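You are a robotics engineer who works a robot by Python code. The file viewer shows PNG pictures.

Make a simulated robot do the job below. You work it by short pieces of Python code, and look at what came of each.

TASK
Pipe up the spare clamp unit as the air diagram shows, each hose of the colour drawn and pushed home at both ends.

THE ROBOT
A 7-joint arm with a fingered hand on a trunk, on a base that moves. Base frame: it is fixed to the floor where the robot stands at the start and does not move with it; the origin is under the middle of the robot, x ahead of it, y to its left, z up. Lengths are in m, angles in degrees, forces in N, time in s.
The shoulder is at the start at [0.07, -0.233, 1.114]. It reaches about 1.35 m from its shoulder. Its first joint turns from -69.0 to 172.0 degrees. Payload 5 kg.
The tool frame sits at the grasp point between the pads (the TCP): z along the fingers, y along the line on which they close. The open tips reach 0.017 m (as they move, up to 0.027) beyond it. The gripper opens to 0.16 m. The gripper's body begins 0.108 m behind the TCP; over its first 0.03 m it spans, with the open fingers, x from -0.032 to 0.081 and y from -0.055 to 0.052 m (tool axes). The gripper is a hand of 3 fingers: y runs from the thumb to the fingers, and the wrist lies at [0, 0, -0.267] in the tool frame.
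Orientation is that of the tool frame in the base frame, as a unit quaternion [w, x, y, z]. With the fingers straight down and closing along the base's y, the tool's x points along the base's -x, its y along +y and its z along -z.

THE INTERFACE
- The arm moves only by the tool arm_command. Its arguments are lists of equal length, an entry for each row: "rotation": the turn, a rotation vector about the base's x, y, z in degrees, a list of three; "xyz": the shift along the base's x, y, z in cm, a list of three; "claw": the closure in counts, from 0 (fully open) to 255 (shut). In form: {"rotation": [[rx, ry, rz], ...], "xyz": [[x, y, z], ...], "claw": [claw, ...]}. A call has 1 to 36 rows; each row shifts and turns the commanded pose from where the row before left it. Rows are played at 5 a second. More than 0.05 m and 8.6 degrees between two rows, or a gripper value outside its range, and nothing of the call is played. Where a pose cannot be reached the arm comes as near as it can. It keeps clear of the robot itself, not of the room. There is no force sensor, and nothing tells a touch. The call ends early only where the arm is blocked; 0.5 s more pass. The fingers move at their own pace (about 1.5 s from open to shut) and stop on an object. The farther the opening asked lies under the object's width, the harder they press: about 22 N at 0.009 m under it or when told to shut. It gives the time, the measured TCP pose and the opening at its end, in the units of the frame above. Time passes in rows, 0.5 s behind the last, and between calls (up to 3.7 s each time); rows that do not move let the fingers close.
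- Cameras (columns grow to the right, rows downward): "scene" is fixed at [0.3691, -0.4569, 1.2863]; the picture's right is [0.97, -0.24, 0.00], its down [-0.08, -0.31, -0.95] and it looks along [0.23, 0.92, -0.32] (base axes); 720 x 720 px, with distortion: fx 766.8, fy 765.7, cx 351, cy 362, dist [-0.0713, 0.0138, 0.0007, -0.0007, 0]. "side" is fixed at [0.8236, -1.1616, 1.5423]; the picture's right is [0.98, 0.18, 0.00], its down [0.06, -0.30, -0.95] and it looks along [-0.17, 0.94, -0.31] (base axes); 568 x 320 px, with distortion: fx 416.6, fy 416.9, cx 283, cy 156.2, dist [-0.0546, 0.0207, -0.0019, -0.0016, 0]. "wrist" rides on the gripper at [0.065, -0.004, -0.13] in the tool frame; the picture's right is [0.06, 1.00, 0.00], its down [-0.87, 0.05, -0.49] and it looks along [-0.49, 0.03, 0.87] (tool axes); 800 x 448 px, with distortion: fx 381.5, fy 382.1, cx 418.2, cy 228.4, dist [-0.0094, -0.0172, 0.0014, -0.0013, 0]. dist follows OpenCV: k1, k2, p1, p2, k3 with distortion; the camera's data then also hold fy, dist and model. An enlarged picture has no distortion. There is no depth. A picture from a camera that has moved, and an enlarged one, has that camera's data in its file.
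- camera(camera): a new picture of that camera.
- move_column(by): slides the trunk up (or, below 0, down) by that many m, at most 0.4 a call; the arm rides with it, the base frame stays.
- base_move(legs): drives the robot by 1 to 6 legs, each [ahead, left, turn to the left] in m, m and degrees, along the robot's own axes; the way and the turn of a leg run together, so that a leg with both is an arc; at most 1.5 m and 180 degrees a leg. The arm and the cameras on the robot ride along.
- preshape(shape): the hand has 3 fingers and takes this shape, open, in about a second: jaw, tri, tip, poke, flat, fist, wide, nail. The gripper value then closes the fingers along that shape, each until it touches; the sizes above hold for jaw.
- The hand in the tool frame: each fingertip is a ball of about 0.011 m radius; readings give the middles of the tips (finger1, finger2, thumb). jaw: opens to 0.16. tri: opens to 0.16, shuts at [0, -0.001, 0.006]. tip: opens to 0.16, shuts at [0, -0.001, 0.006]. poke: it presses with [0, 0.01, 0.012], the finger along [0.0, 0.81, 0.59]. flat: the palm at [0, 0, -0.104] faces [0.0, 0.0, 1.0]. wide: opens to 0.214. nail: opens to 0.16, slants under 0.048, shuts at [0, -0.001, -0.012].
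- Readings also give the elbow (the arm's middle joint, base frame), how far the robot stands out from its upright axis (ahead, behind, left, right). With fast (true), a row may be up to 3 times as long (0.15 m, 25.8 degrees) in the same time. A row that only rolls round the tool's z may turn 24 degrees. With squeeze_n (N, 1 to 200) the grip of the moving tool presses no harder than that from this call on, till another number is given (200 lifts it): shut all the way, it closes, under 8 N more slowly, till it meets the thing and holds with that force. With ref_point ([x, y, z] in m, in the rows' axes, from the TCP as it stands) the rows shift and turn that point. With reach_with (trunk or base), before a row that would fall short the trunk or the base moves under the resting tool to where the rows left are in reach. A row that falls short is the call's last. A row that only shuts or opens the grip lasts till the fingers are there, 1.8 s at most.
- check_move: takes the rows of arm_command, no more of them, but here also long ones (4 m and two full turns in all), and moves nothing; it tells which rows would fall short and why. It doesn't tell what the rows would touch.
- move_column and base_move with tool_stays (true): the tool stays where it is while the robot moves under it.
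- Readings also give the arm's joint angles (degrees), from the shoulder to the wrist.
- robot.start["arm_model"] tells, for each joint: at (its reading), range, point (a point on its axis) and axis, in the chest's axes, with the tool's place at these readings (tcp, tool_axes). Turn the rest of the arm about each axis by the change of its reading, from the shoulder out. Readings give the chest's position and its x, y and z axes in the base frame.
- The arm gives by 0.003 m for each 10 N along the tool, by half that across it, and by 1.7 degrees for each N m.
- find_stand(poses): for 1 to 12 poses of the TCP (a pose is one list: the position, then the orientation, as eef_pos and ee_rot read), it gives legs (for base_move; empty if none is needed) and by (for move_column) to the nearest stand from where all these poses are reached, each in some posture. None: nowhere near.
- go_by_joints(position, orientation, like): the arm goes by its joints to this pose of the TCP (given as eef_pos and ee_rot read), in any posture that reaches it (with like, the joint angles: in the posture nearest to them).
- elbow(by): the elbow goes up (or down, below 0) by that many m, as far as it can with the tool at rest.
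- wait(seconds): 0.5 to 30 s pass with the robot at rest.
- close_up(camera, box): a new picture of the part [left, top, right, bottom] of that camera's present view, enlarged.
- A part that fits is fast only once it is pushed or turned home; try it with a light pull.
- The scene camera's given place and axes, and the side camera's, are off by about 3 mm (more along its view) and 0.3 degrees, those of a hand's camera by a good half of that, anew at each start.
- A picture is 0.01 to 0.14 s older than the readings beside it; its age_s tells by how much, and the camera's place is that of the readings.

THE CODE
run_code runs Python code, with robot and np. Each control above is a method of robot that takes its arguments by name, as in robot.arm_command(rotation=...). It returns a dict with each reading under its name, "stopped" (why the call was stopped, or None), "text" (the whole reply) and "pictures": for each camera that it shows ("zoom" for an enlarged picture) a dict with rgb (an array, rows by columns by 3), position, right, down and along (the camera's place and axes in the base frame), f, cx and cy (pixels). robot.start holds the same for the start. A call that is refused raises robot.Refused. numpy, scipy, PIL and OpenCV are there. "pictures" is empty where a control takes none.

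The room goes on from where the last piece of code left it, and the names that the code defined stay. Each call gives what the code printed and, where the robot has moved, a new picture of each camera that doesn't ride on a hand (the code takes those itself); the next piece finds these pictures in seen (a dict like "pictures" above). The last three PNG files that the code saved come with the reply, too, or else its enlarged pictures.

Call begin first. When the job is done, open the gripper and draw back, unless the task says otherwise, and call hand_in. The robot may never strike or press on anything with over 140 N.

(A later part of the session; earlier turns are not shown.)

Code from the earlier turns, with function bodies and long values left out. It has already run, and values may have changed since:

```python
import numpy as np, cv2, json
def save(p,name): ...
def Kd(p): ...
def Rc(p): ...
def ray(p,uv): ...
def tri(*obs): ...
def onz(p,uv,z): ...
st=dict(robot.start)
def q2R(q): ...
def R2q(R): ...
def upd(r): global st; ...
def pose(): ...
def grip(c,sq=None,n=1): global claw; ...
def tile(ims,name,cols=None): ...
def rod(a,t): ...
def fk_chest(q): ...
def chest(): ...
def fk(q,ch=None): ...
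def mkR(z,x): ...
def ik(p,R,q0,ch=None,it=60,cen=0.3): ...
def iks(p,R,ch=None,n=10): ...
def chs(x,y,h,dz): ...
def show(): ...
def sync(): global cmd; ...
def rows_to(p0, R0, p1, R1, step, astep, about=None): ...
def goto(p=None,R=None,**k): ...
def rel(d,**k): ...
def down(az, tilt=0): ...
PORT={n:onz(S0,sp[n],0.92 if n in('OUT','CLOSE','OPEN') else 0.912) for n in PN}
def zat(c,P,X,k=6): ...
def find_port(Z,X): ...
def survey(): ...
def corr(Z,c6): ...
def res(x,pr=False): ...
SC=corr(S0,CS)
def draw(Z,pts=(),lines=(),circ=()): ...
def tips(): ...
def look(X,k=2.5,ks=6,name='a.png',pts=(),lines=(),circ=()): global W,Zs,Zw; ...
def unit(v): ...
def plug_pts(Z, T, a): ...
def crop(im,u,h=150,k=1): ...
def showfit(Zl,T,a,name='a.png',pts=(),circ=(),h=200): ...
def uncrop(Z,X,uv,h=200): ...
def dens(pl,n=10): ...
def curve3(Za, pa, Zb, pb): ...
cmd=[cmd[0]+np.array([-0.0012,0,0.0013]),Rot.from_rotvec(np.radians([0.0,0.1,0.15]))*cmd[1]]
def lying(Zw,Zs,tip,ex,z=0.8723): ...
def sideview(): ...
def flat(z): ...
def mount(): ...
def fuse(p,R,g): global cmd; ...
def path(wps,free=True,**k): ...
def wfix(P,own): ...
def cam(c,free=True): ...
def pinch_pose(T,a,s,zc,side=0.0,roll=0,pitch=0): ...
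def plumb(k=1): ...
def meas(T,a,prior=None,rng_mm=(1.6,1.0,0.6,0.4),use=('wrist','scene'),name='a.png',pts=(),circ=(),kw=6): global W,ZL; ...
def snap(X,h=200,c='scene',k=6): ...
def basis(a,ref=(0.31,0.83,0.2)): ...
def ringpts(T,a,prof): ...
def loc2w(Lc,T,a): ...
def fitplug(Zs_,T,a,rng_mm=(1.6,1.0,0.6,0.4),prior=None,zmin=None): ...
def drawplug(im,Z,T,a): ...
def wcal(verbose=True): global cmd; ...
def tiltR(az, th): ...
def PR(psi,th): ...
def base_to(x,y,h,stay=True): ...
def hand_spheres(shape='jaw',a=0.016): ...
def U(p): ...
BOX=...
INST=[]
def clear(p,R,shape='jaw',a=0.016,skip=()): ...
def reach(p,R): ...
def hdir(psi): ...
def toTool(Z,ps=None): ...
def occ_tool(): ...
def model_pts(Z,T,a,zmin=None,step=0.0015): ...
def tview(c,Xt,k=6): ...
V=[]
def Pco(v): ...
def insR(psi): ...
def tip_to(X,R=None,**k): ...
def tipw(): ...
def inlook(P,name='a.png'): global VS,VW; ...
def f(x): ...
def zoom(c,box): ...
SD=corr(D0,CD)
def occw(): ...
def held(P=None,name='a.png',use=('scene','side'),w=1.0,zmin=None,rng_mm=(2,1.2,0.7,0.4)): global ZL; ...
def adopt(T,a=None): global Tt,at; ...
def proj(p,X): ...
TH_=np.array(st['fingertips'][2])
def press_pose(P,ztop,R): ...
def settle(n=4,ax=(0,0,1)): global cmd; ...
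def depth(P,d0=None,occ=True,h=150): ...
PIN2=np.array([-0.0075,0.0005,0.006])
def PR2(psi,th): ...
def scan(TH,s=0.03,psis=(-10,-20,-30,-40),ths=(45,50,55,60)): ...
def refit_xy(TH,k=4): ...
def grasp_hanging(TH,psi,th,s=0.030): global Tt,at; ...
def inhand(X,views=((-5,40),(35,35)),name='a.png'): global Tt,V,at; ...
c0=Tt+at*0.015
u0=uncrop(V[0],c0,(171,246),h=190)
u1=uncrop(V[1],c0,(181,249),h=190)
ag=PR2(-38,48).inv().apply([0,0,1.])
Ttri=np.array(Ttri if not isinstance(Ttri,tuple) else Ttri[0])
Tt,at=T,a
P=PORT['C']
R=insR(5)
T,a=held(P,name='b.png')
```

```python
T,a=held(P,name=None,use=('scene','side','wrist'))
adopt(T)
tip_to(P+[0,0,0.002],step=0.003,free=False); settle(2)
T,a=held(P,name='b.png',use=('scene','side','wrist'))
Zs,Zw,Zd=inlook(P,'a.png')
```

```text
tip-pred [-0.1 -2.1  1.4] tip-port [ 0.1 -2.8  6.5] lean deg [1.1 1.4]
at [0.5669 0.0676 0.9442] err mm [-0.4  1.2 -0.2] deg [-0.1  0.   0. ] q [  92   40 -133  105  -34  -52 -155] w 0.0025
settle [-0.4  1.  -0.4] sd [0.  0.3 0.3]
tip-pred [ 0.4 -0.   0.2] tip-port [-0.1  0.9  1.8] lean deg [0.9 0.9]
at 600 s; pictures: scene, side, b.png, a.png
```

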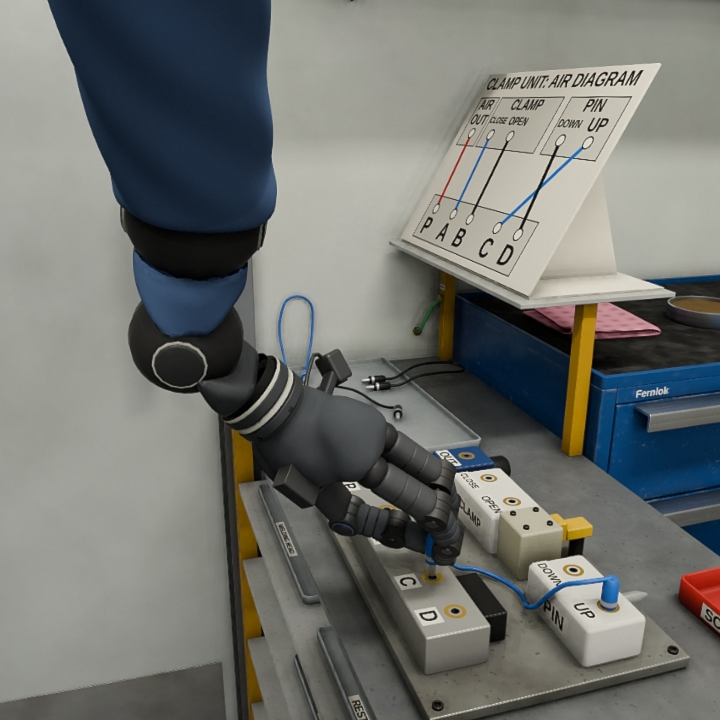

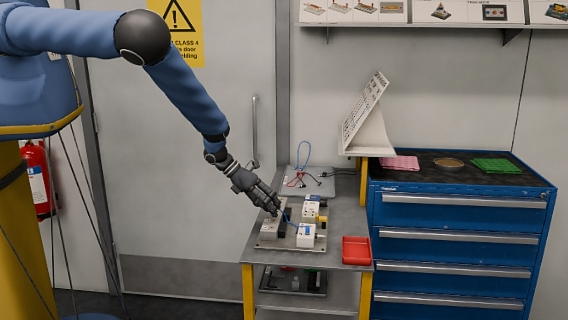

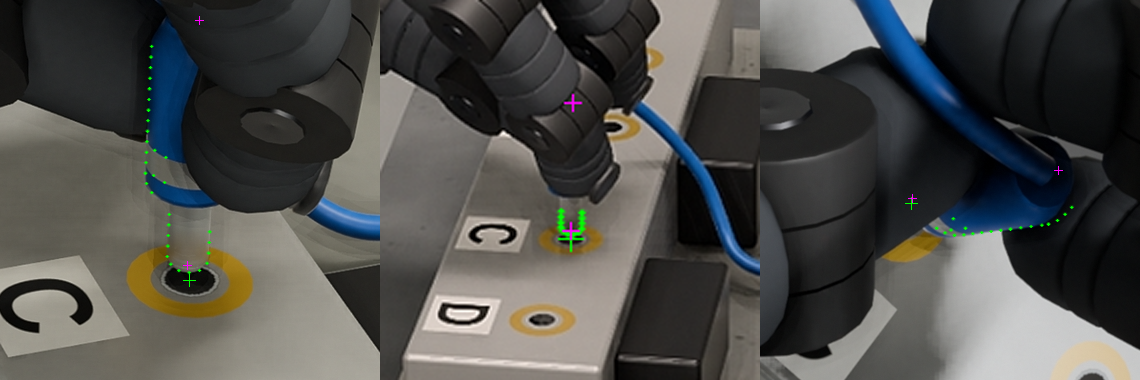

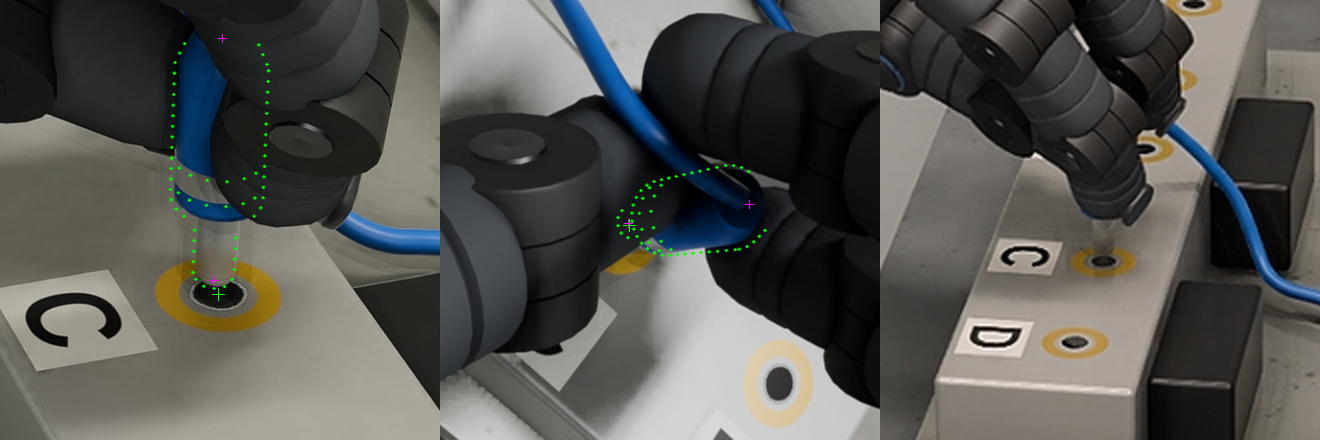

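```python
adopt(T)
tip_to(P+[0,-0.0003,0.0005],step=0.002,free=False)
tip_to(P+[0,-0.0003,-0.004],step=0.0015,free=False)
d,im1=depth(P)
tip_to(P+[0,-0.0003,-0.009],step=0.0015,free=False)
d,im2=depth(P)
print(st['fingertips'])
tile([im1,im2],'a.png')
```

```text
at [0.5673 0.0662 0.9434] err mm [0.3 0.  0.7] deg [-0.1  0.   0.1] q [  92   40 -133  105  -34  -52 -155] w 0.0025
at [0.567  0.0659 0.9385] err mm [ 0.  -0.3  0.3] deg [0.1 0.1 0.2] q [  92   39 -134  105  -33  -52 -155] w 0.0025
depth 3.3 (score 8.7)
at [0.5665 0.0662 0.9362] err mm [-0.5  0.   3. ] deg [-0.1  0.   0.1] q [  92   39 -134  105  -33  -52 -155] w 0.0025
depth 7.0 (score 8.0)
[[0.0146, 0.0021, 0.0019], [-0.0143, 0.0146, 0.0079], [0.0005, -0.0114, 0.0032]]
at 602 s; pictures: scene, side, a.png
```

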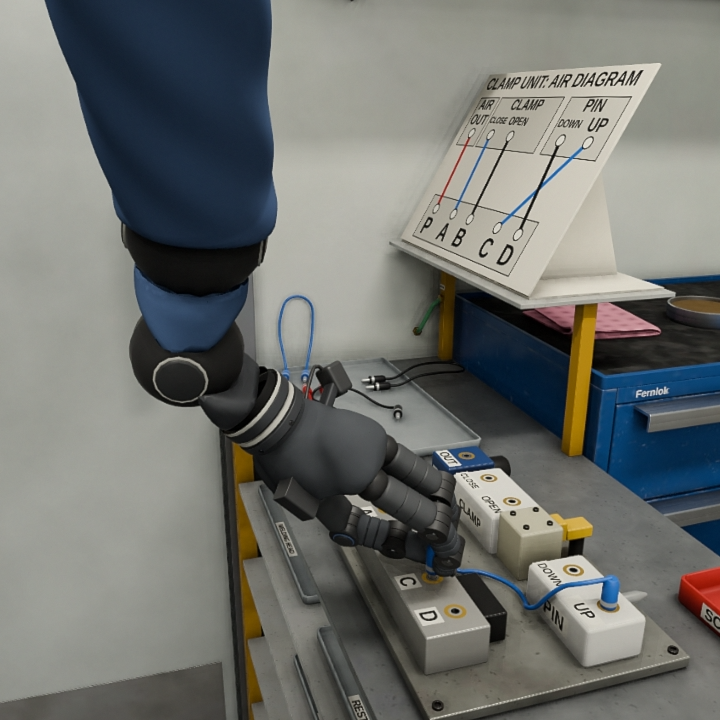

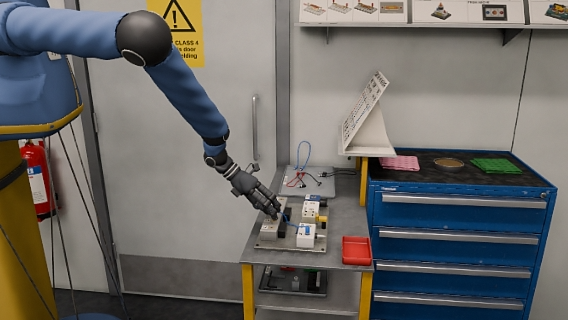

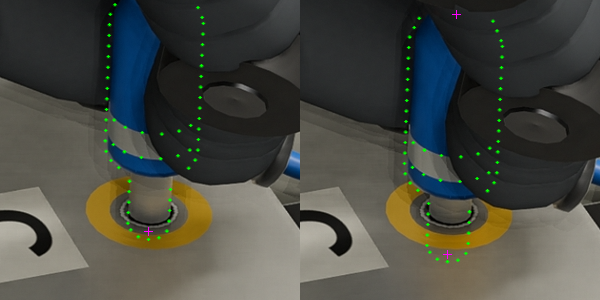

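```python
tip_to(P+[0,-0.0003,-0.0105],step=0.0015,free=False)
d,im1=depth(P); print(st['fingertips'])
W=cam('wrist',free=False); Zw=zat('wrist',W,P+[0,0,0.015],2.5); Zd=zat('side',SD,P+[0,0,0.015],6)
tile([im1,crop(Zw['rgb'],proj(Zw,P+[0,0,0.015]),150),crop(Zd['rgb'],proj(Zd,P+[0,0,0.015]),150)],'a.png')
```

```text
at [0.5659 0.0663 0.934 ] err mm [-1.1  0.1  2.3] deg [-0.1  0.   0.1] q [  91   39 -134  104  -32  -52 -155] w 0.0023
depth 7.6 (score 8.1)
[[0.0146, 0.0021, 0.0019], [-0.0147, 0.015, 0.0074], [0.0, -0.0106, 0.0025]]
at 603 s; pictures: scene, side, a.png
```

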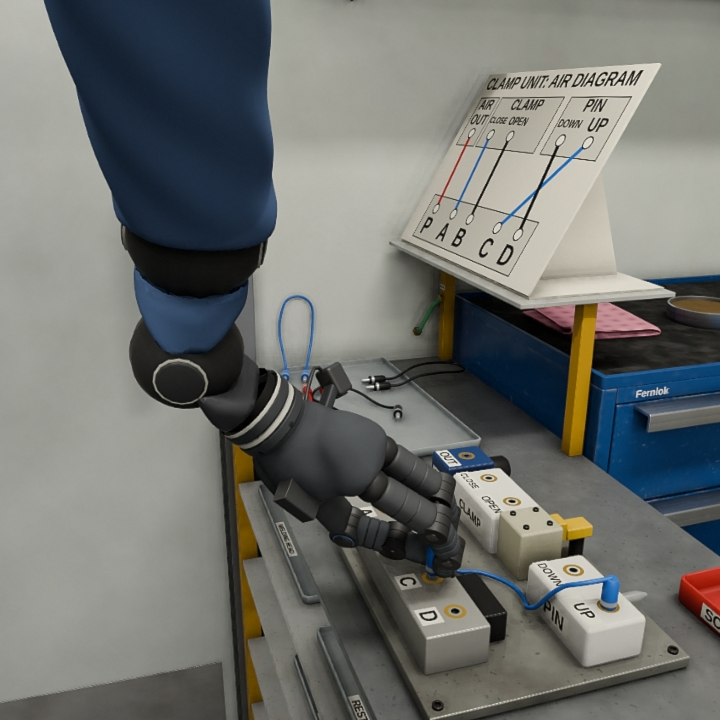

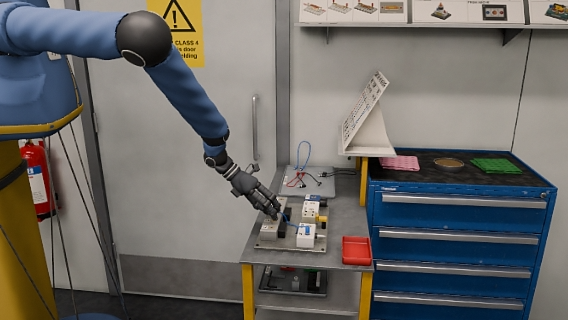

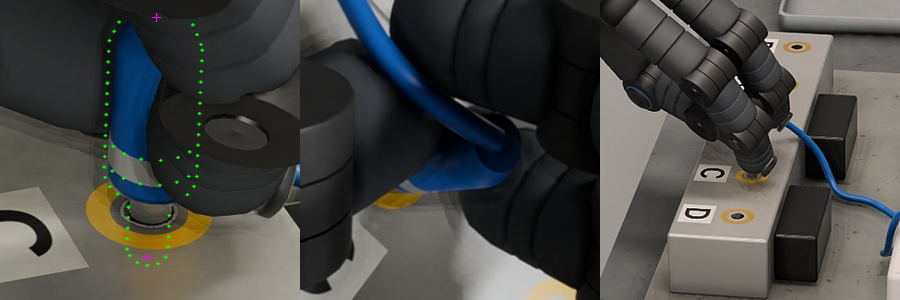

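```python
tip_to(P+[0,-0.0003,-0.0072],step=0.002,free=False)
grip(238); d,im1=depth(P); print(st['fingertips'])
grip(222); d,im2=depth(P); print(st['fingertips'])
W=cam('wrist',free=False); Zw=zat('wrist',W,P+[0,0,0.015],1.5); Zd=zat('side',SD,P+[0,0,0.015],6)
tile([im1,im2,crop(Zw['rgb'],proj(Zw,P+[0,0,0.015]),200),crop(Zd['rgb'],proj(Zd,P+[0,0,0.015]),150)],'a.png')
```

```text
at [0.5672 0.0653 0.9358] err mm [ 0.2 -0.9  0.8] deg [0.  0.1 0.1] q [  92   39 -134  105  -33  -52 -155] w 0.002
depth 7.7 (score 11.6)
[[0.0147, 0.0152, 0.0068], [-0.0152, 0.016, 0.0059], [-0.0002, -0.0175, 0.0049]]
depth 7.5 (score 14.4)
[[0.0158, 0.0204, 0.0066], [-0.0152, 0.0213, 0.0055], [0.0012, -0.0208, 0.0041]]
at 605 s; pictures: scene, side, a.png
```

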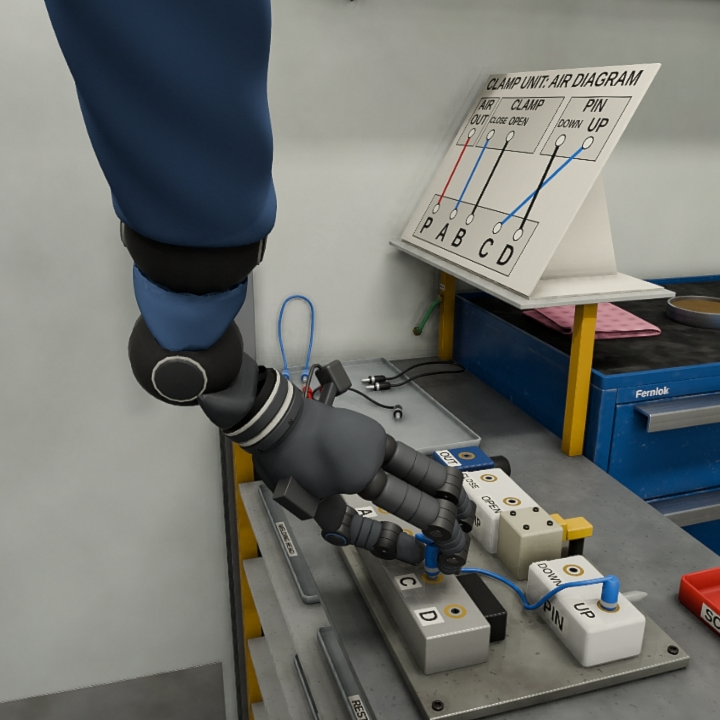

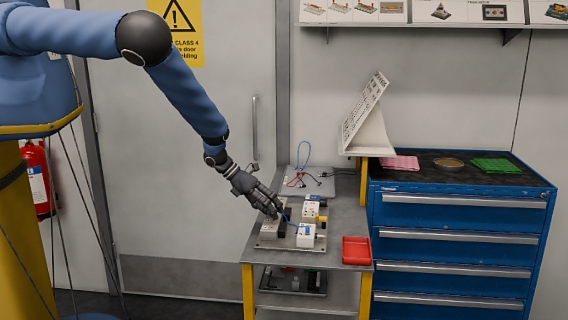

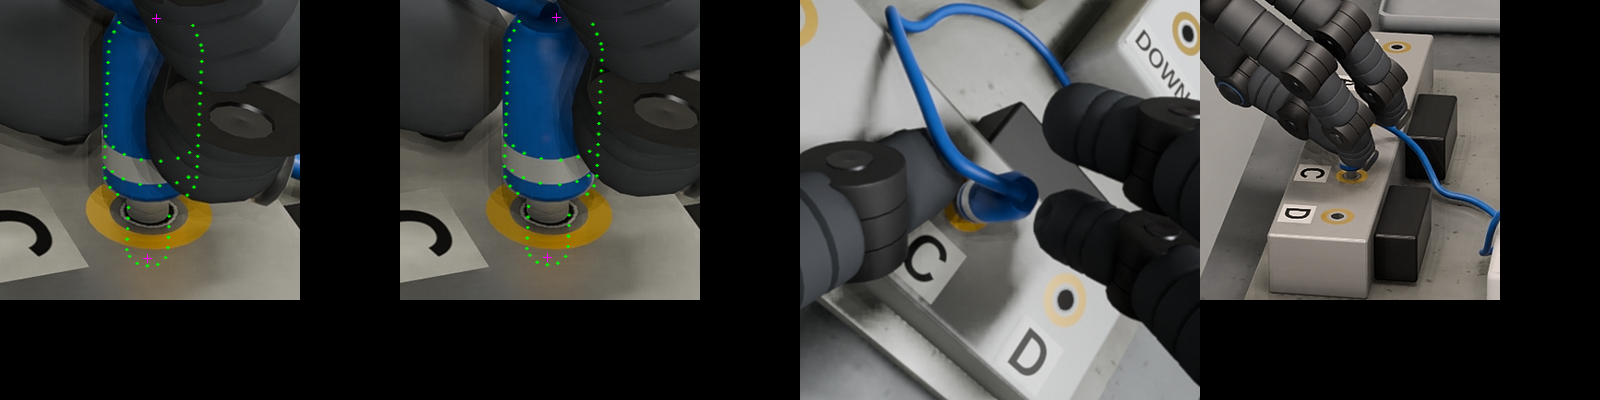

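```python
rel([0,0,0.002],step=0.002,free=False)
grip(208)
print([np.round((t-P)*1000,1) for t in tips()])
rel([-0.02,0,0.006],step=0.004,free=False)
rel([-0.02,0,0.015],step=0.006,free=False)
d,im=depth(P)
rel([-0.02,0,0.06],step=0.01)
look(np.array([0.62,0.05,0.92]),1.5,2.5)
d,im=depth(P)
```

```text
at [0.5667 0.0656 0.9377] err mm [-0.3 -0.6  0.7] deg [0.2 0.1 0.1] q [  92   39 -134  105  -33  -52 -155] w 0.0212
[array([24.8,  1.4, 40.8]), array([  9.8, -20.7,  26.9]), array([-12.5,  24.7,  10.7])]
at [0.5476 0.067  0.9448] err mm [0.6 0.8 1.8] deg [ 0.2 -0.   0.1] q [  92   40 -134  108  -35  -54 -153] w 0.0301
at [0.5277 0.0659 0.9594] err mm [ 0.7 -0.3  1.4] deg [ 0.2 -0.   0.1] q [  92   40 -133  111  -39  -55 -150] w 0.0301
depth 7.5 (score 13.3)
at [0.508  0.0649 1.0183] err mm [ 1.  -1.3  0.3] deg [0.1 0.1 0.2] q [  94   44 -126  116  -51  -56 -145] w 0.0302
depth 7.5 (score 12.7)
at 611 s; pictures: scene, side, a.png
```

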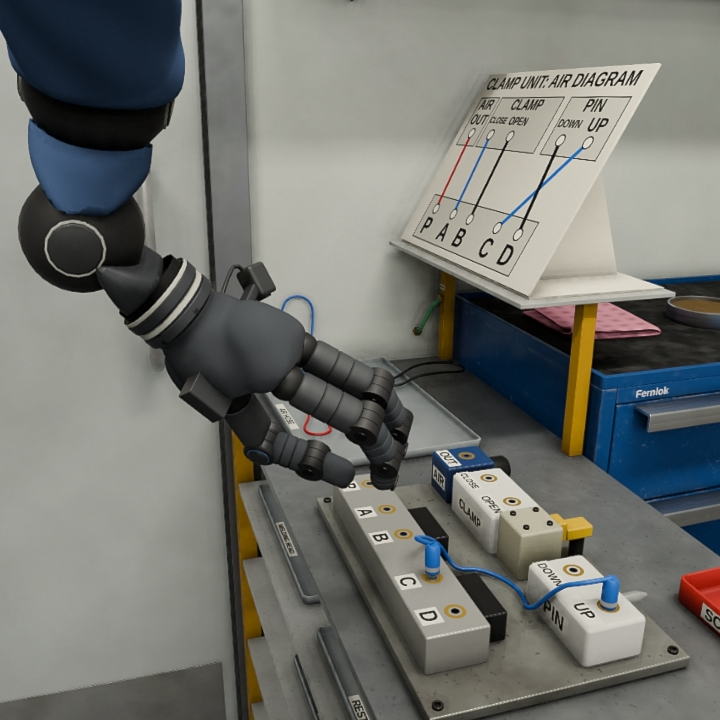

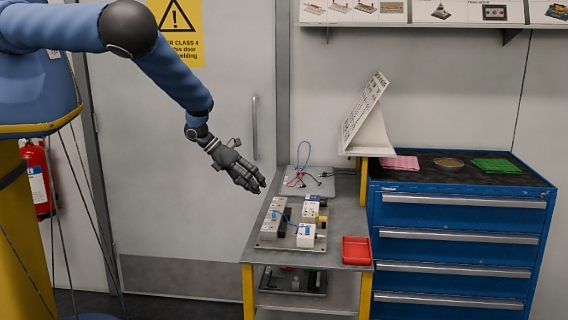

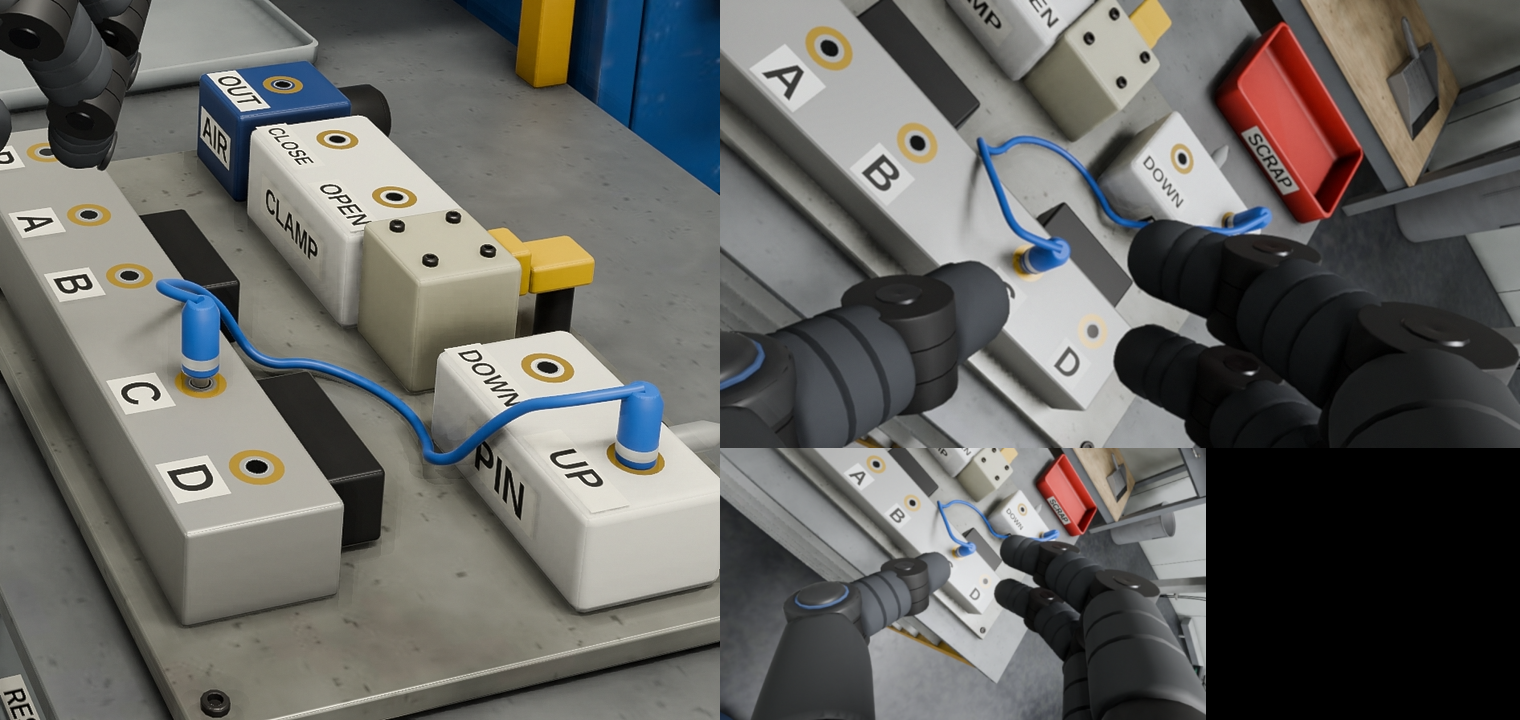

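```python
print(TH_)
R=down(0); z0=P[2]+0.0392-0.009
print(reach(press_pose(P,z0,R),R), reach(press_pose(P,z0+0.06,R),R))
```

```text
[ 0.     -0.0036  0.0025]
True True
at 611 s; pictures: scene, side
```

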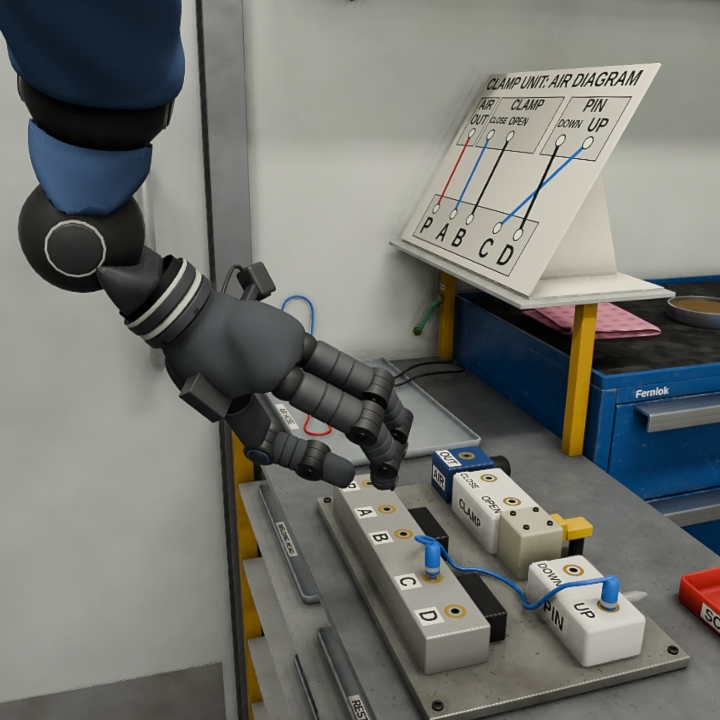

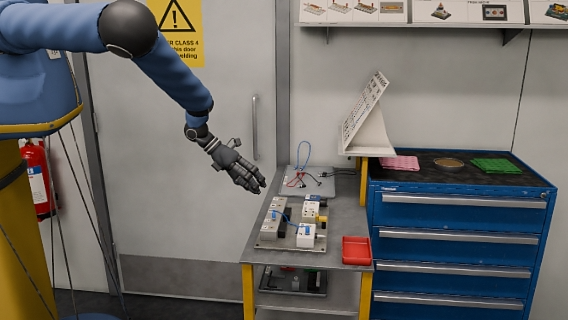

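```python
grip(255,sq=200)
goto(press_pose(P,z0+0.07,R),R,step=0.015,astep=4)
goto(press_pose(P,z0+0.006,R),R,step=0.01); settle(2)
print(st['fingertips'])
Zs=zat('scene',SC,P+[0,0,0.03],5); Zd=zat('side',SD,P+[0,0,0.03],6); W=cam('wrist'); Zw=zat('wrist',W,P+[0,0,0.03],3)
tile([crop(draw(Z,pts=[P,P+[0,0,0.0317]]),proj(Z,P+[0,0,0.03]),200) for Z in (Zs,Zd,Zw)],'a.png')
```

```text
at [0.5683 0.0555 1.023 ] err mm [ 0.2  0.2 -1.1] deg [-0.1 -0.1  0.1] q [  91   40 -109   85  -72    2 -115] w 0.0001
at [0.5684 0.0563 0.9607] err mm [0.3 1.  0.6] deg [-0.1 -0.2  0.2] q [  86   39 -110   81  -67    0 -117] w 0.0001
settle [-0.5  0.4 -0.8] sd [0.4 0.6 0.6]
[[0.0145, 0.0025, 0.0047], [-0.0154, 0.0029, 0.0049], [-0.0007, -0.006, 0.0025]]
at 619 s; pictures: scene, side, a.png
```

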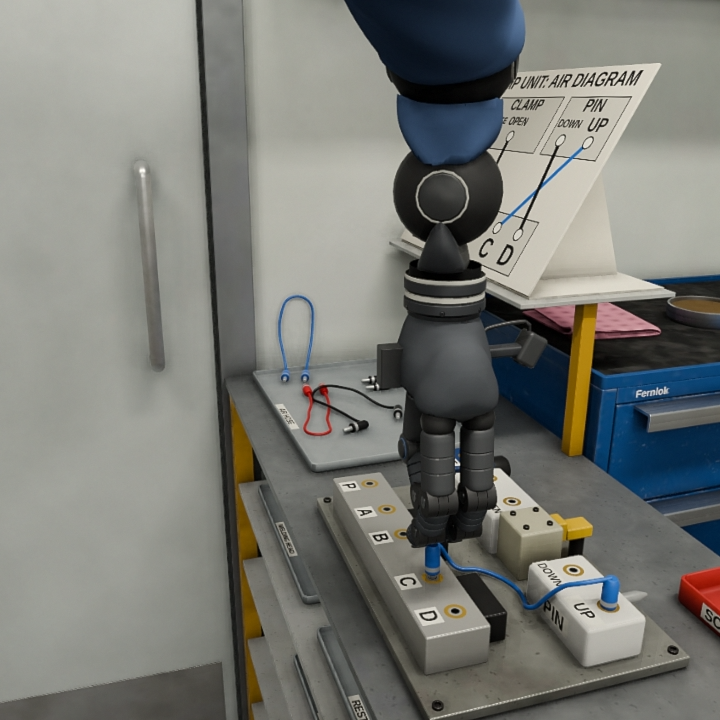

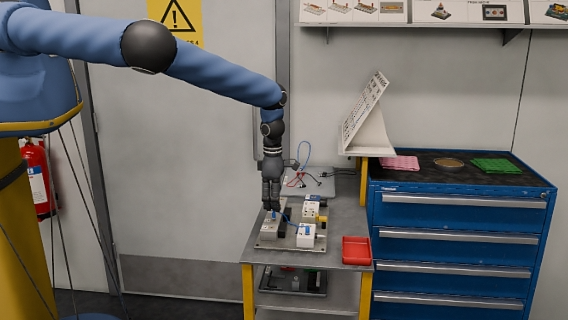

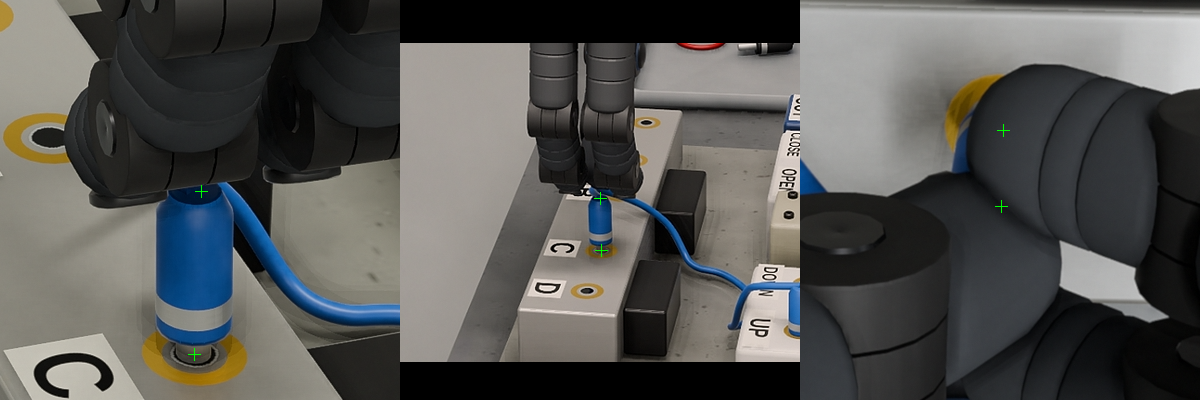

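```python
TH_=np.array([-0.0003,-0.005,0.0025])
ims=[]
for over in (0.002,0.006,0.009):
    goto(press_pose(P,z0-over,R),step=0.002,free=False); print(st['fingertips'])
    d,im=depth(P); ims.append(im)
    if d>0.013: break
goto(press_pose(P,z0+0.03,R),step=0.005,free=False)
d,im=depth(P); ims.append(im); tile(ims,'a.png')
```

```text
at [0.5687 0.0539 0.9552] err mm [0.3 0.  3.1] deg [0.  0.1 0.1] q [  86   39 -110   81  -67    0 -117] w 0.0001
[[0.0152, 0.0027, 0.0053], [-0.0154, 0.0029, 0.0049], [-0.0002, -0.0055, 0.0021]]
depth 8.3 (score 15.4)
at [0.5689 0.0534 0.9544] err mm [ 0.5 -0.5  6.3] deg [0.1 0.1 0.1] q [  86   39 -110   81  -67    0 -118] w 0.0001
[[0.0152, 0.0027, 0.0053], [-0.0154, 0.0029, 0.0049], [-0.0002, -0.0055, 0.0021]]
depth 9.8 (score 15.9)
at [0.5697 0.0537 0.9491] err mm [ 1.3 -0.2  4. ] deg [0.1 0.1 0.1] q [  86   39 -110   80  -67    0 -118] w 0.0001
[[0.0152, 0.0027, 0.0053], [-0.0154, 0.0029, 0.0049], [-0.0002, -0.0055, 0.0021]]
depth 13.9 (score 15.5)
at [0.5688 0.0545 0.9846] err mm [0.4 0.6 0.5] deg [ 0.   0.2 -0. ] q [  88   40 -109   82  -69    0 -117] w 0.0001
depth 13.9 (score 14.6)
at 624 s; pictures: scene, side, a.png
```

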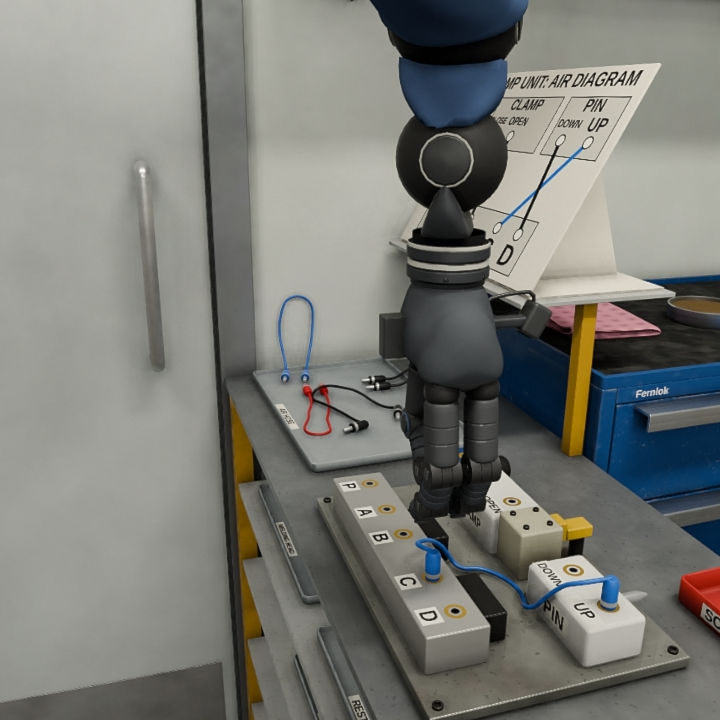

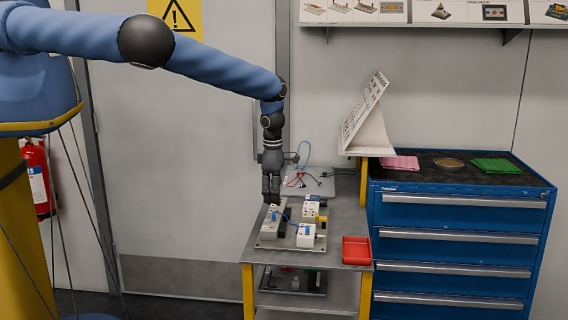

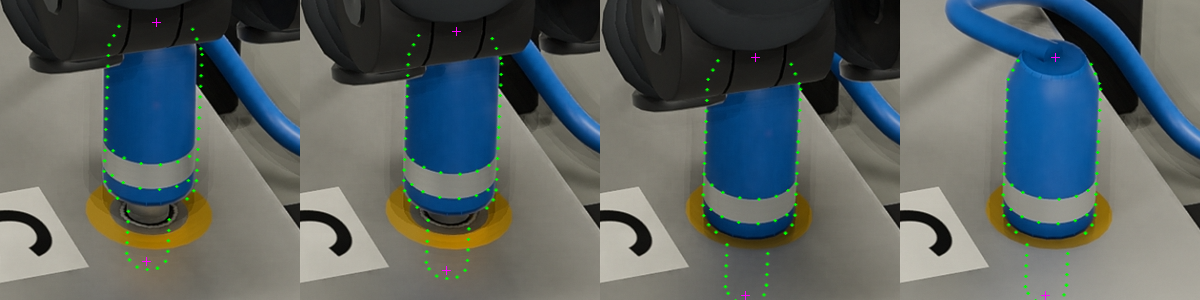

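```python
INST.append('C')
goto([0.56,0.12,1.10],down(0),step=0.02)
base_to(-0.2,0.2,20)
for az in (90,110,130,150,170):
    print(az, reach(np.array([0.62,0.5,1.0]),down(az)), reach(np.array([0.62,0.5,0.87]),down(az)))
print(st['joint angles'])
```

```text
at [0.5609 0.1201 1.1029] err mm [0.9 0.1 2.9] deg [-0.1  0.1  0.1] q [ 100   35 -113   86  -73    9 -109] w 0.0001
base [-0.196, 0.1993, 20.1] tool err [ 2.1 -0.5  1.4] q [ 102.   52. -114.  113.  -74.    1. -101.] elbow [0.4366, -0.2678, 1.5869]
90 True True
110 False False
130 False False
150 False False
170 False False
[102.0, 52.2, -114.3, 112.6, -73.7, 1.1, -101.1]
at 630 s; pictures: scene, side
```

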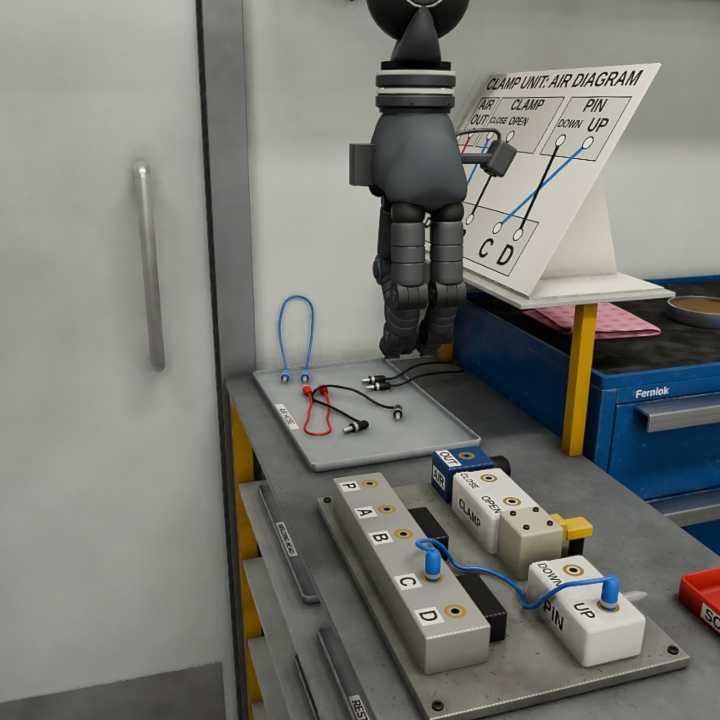

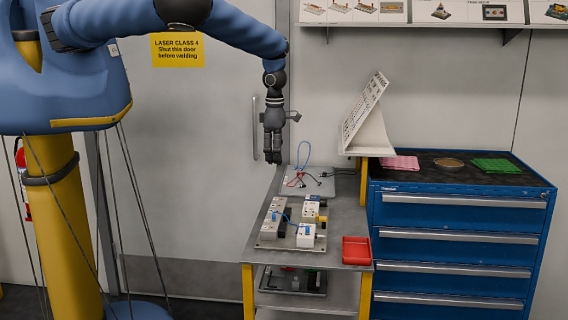

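```python
grip(120)
goto([0.60,0.40,1.06],down(-90),step=0.025,astep=6)
goto([0.60,0.52,1.00],down(-90),step=0.02); settle(2)
look(np.array([0.62,0.55,0.88]),3.5,1.6)
```

```text
at [0.5996 0.3983 1.059 ] err mm [-0.4 -1.7 -1. ] deg [-0.2  0.2  0.1] q [  96   23 -113   90  -70    6   -3] w 0.0843
at [0.5999 0.5195 1.0008] err mm [-0.1 -0.5  0.8] deg [0.  0.2 0.2] q [  91   10 -113   75  -68    7   -5] w 0.0843
settle [ 0.7 -1.3  0.8] sd [0.5 0.5 0.1]
at 638 s; pictures: scene, side, a.png
```

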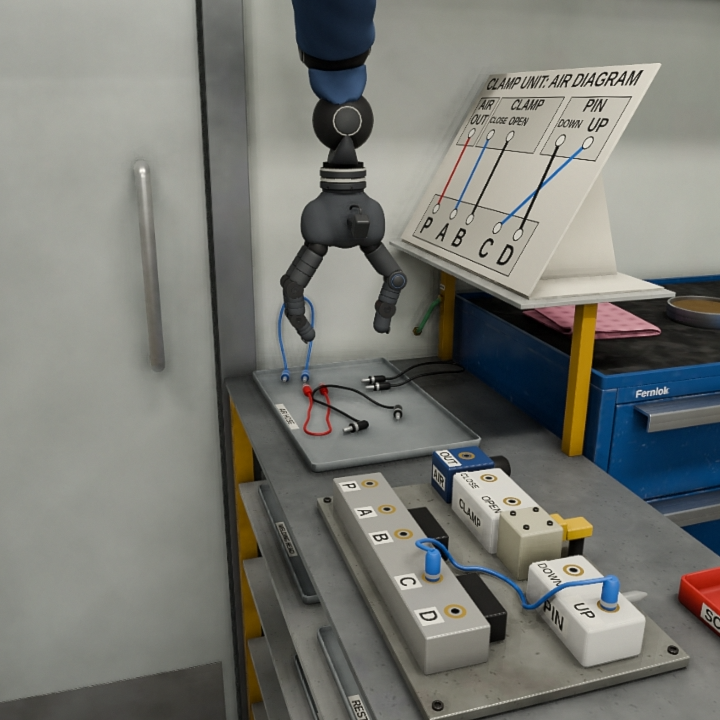

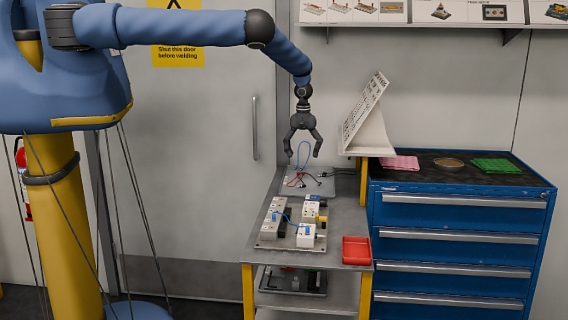

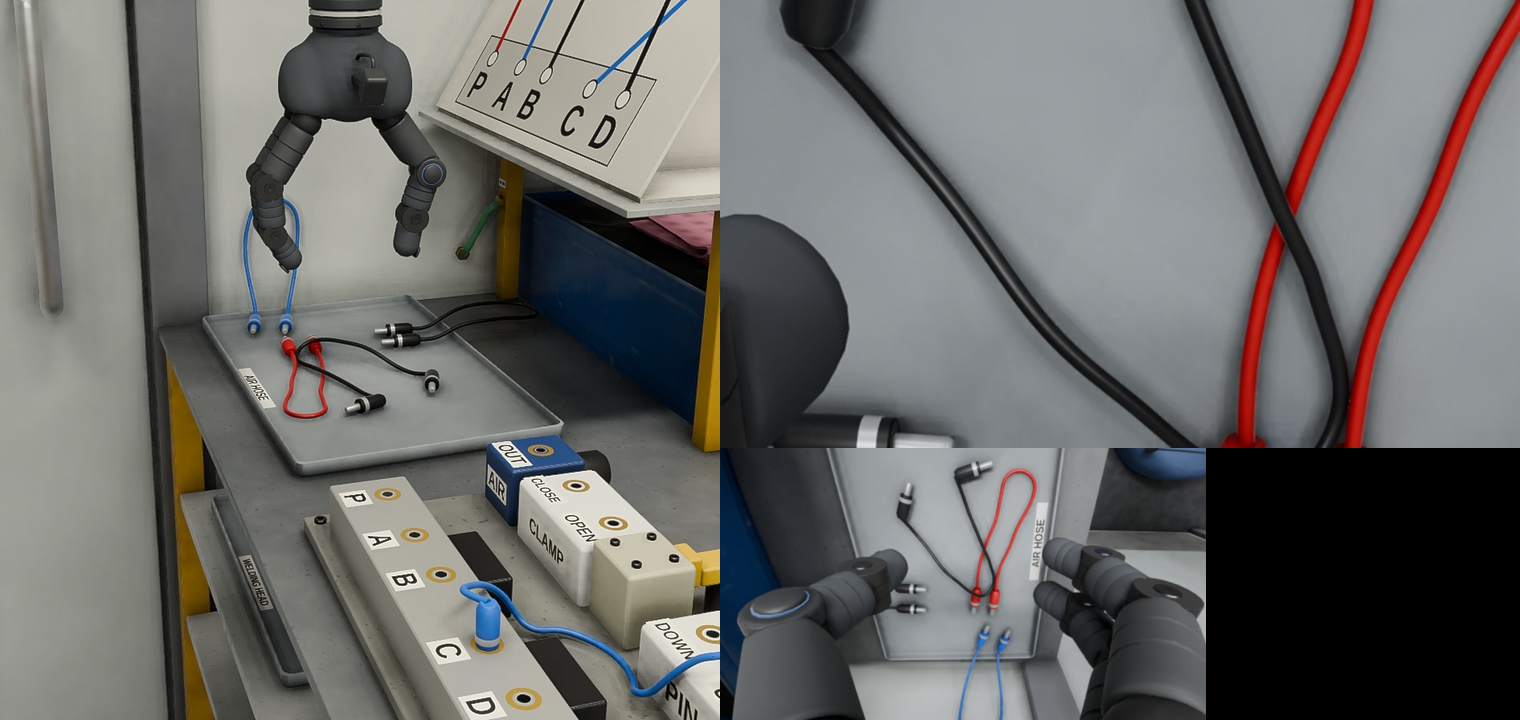

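```python
Zs=zat('scene',SC,np.array([0.63,0.53,0.875]),6)
Zw=zat('wrist',W,np.array([0.63,0.53,0.875]),1.0)
save(np.hstack([Zs['rgb'][136:584],Zw['rgb']]),'a.png')
```

```text
at 638 s; pictures: a.png
```

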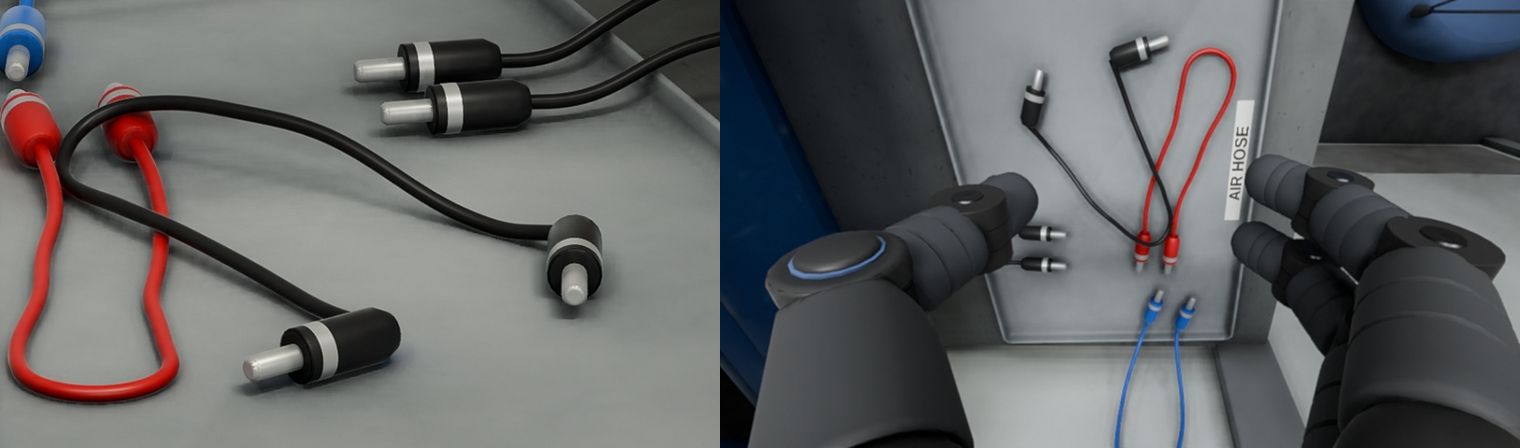

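```python
ps=np.array([(548,232),(510,231),(470,218),(430,197),(390,170),(350,148),(300,126),(240,111),(180,102),(130,103)],float)+[0,136]
pw=np.array([(1031,127),(1045,143),(1062,162),(1078,183),(1092,203),(1110,219),(1128,235),(1142,243)],float)-[720,0]
C=curve3(Zw,pw,Zs,ps); print(np.round(C[::4],4))
ps2=np.array([(345,314),(300,297),(260,274),(220,251),(170,228),(120,207),(80,192)],float)+[0,136]
pw2=np.array([(1115,68),(1124,95),(1137,128),(1150,165),(1163,190),(1170,215)],float)-[720,0]
C2=curve3(Zw,pw2,Zs,ps2); print(np.round(C2[::4],4))
```

```text
[[0.6762 0.5203 0.8727 2.2616]
 [0.6707 0.5322 0.8679 0.1218]
 [0.6605 0.5433 0.8686 0.0768]
 [0.6501 0.5538 0.8733 0.0286]
 [0.641  0.5657 0.8776 0.1813]
 [0.6302 0.5771 0.8813 0.0212]
 [0.6172 0.5872 0.8834 0.2162]
 [0.6046 0.5992 0.8829 0.0047]]
[[0.6163 0.4782 0.8745 3.3703]
 [0.6135 0.4939 0.8691 0.0925]
 [0.6054 0.5107 0.8691 0.0906]
 [0.5979 0.5288 0.8699 0.1527]
 [0.5885 0.548  0.8703 0.1427]
 [0.5771 0.5674 0.8706 0.0472]]
at 638 s; pictures: none, as the robot has not moved
```

```python
G=np.array([0.6452,0.5603,0.8757]); az=-52
goto([G[0],G[1],0.96],down(az),step=0.015,astep=5)
upd(robot.preshape(shape='nail')); grip(228)
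goto([G[0],G[1],0.892],step=0.012); settle(2)
print(st['fingertips'])
look(G,3.0,6,pts=[G,np.array([G[0],G[1],0.892])])
```

```text
at [0.6437 0.5611 0.9609] err mm [-1.5  0.8  0.9] deg [ 0.3 -0.2 -0.1] q [  92    2 -124   62  -60   17  -44] w 0.0843
at [0.6453 0.5621 0.8909] err mm [ 0.1  1.8 -1.1] deg [0.3 0.  0.1] q [  86    0 -126   55  -57   16  -46] w 0.0179
settle [-0.9  0.3 -0.1] sd [0.8 0.9 0.6]
[[0.0155, 0.0196, -0.0122], [-0.0146, 0.0191, -0.0117], [-0.0006, -0.0215, -0.013]]
at 646 s; pictures: scene, side, a.png
```

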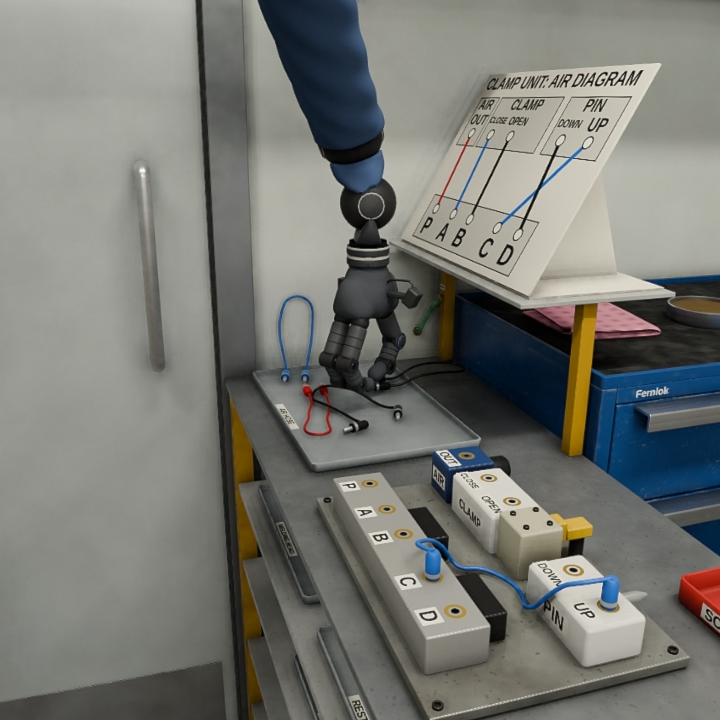

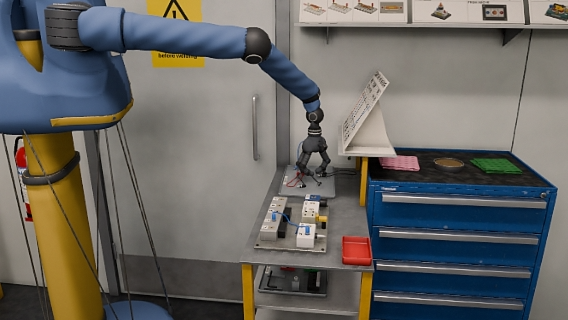

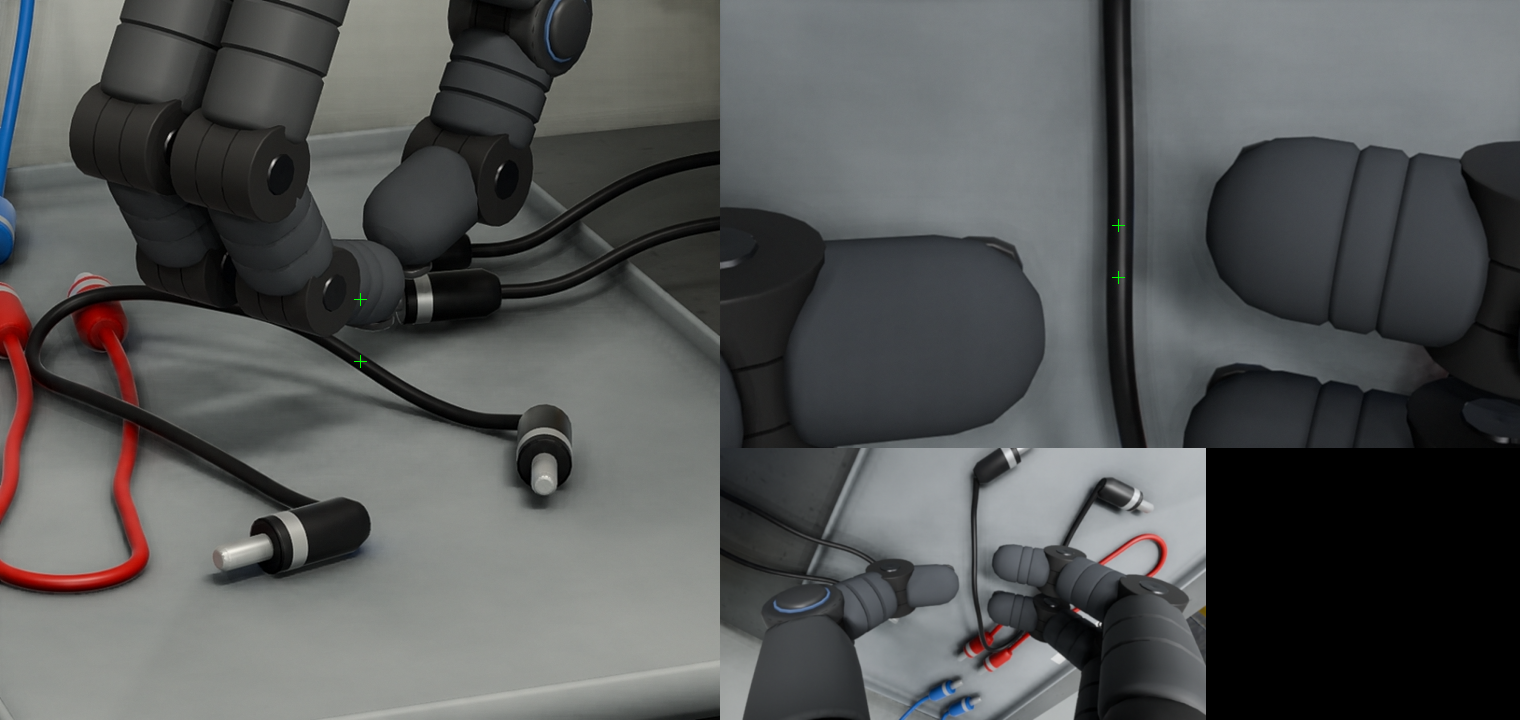

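```python
goto([G[0],G[1],0.8688],step=0.006,free=False)
grip(255,sq=3,n=3); print(st['fingertips'])
rel([0,0,0.016],step=0.004,free=False); rel([0,0,0.035],step=0.008); print(st['fingertips'])
look(cmd[0]-[0,0,0.01],2.0,5)
```

```text
at [0.6468 0.5611 0.8679] err mm [ 1.6  0.8 -0.9] deg [ 0. -0.  0.] q [  84   -1 -127   53  -56   16  -47] w 0.0179
[[0.0151, 0.0034, -0.0105], [-0.0146, 0.0054, -0.0114], [-0.0008, -0.0095, -0.012]]
at [0.648  0.5608 0.885 ] err mm [2.8 0.5 0.2] deg [0.2 0.  0. ] q [  86    0 -126   54  -56   16  -47] w 0.0
at [0.6457 0.5617 0.9196] err mm [ 0.5  1.4 -0.2] deg [0.2 0.  0. ] q [  88    1 -125   58  -58   16  -46] w 0.0
[[0.0151, 0.0019, -0.0122], [-0.0146, 0.0054, -0.0114], [0.0, -0.0106, -0.0129]]
at 653 s; pictures: scene, side, a.png
```

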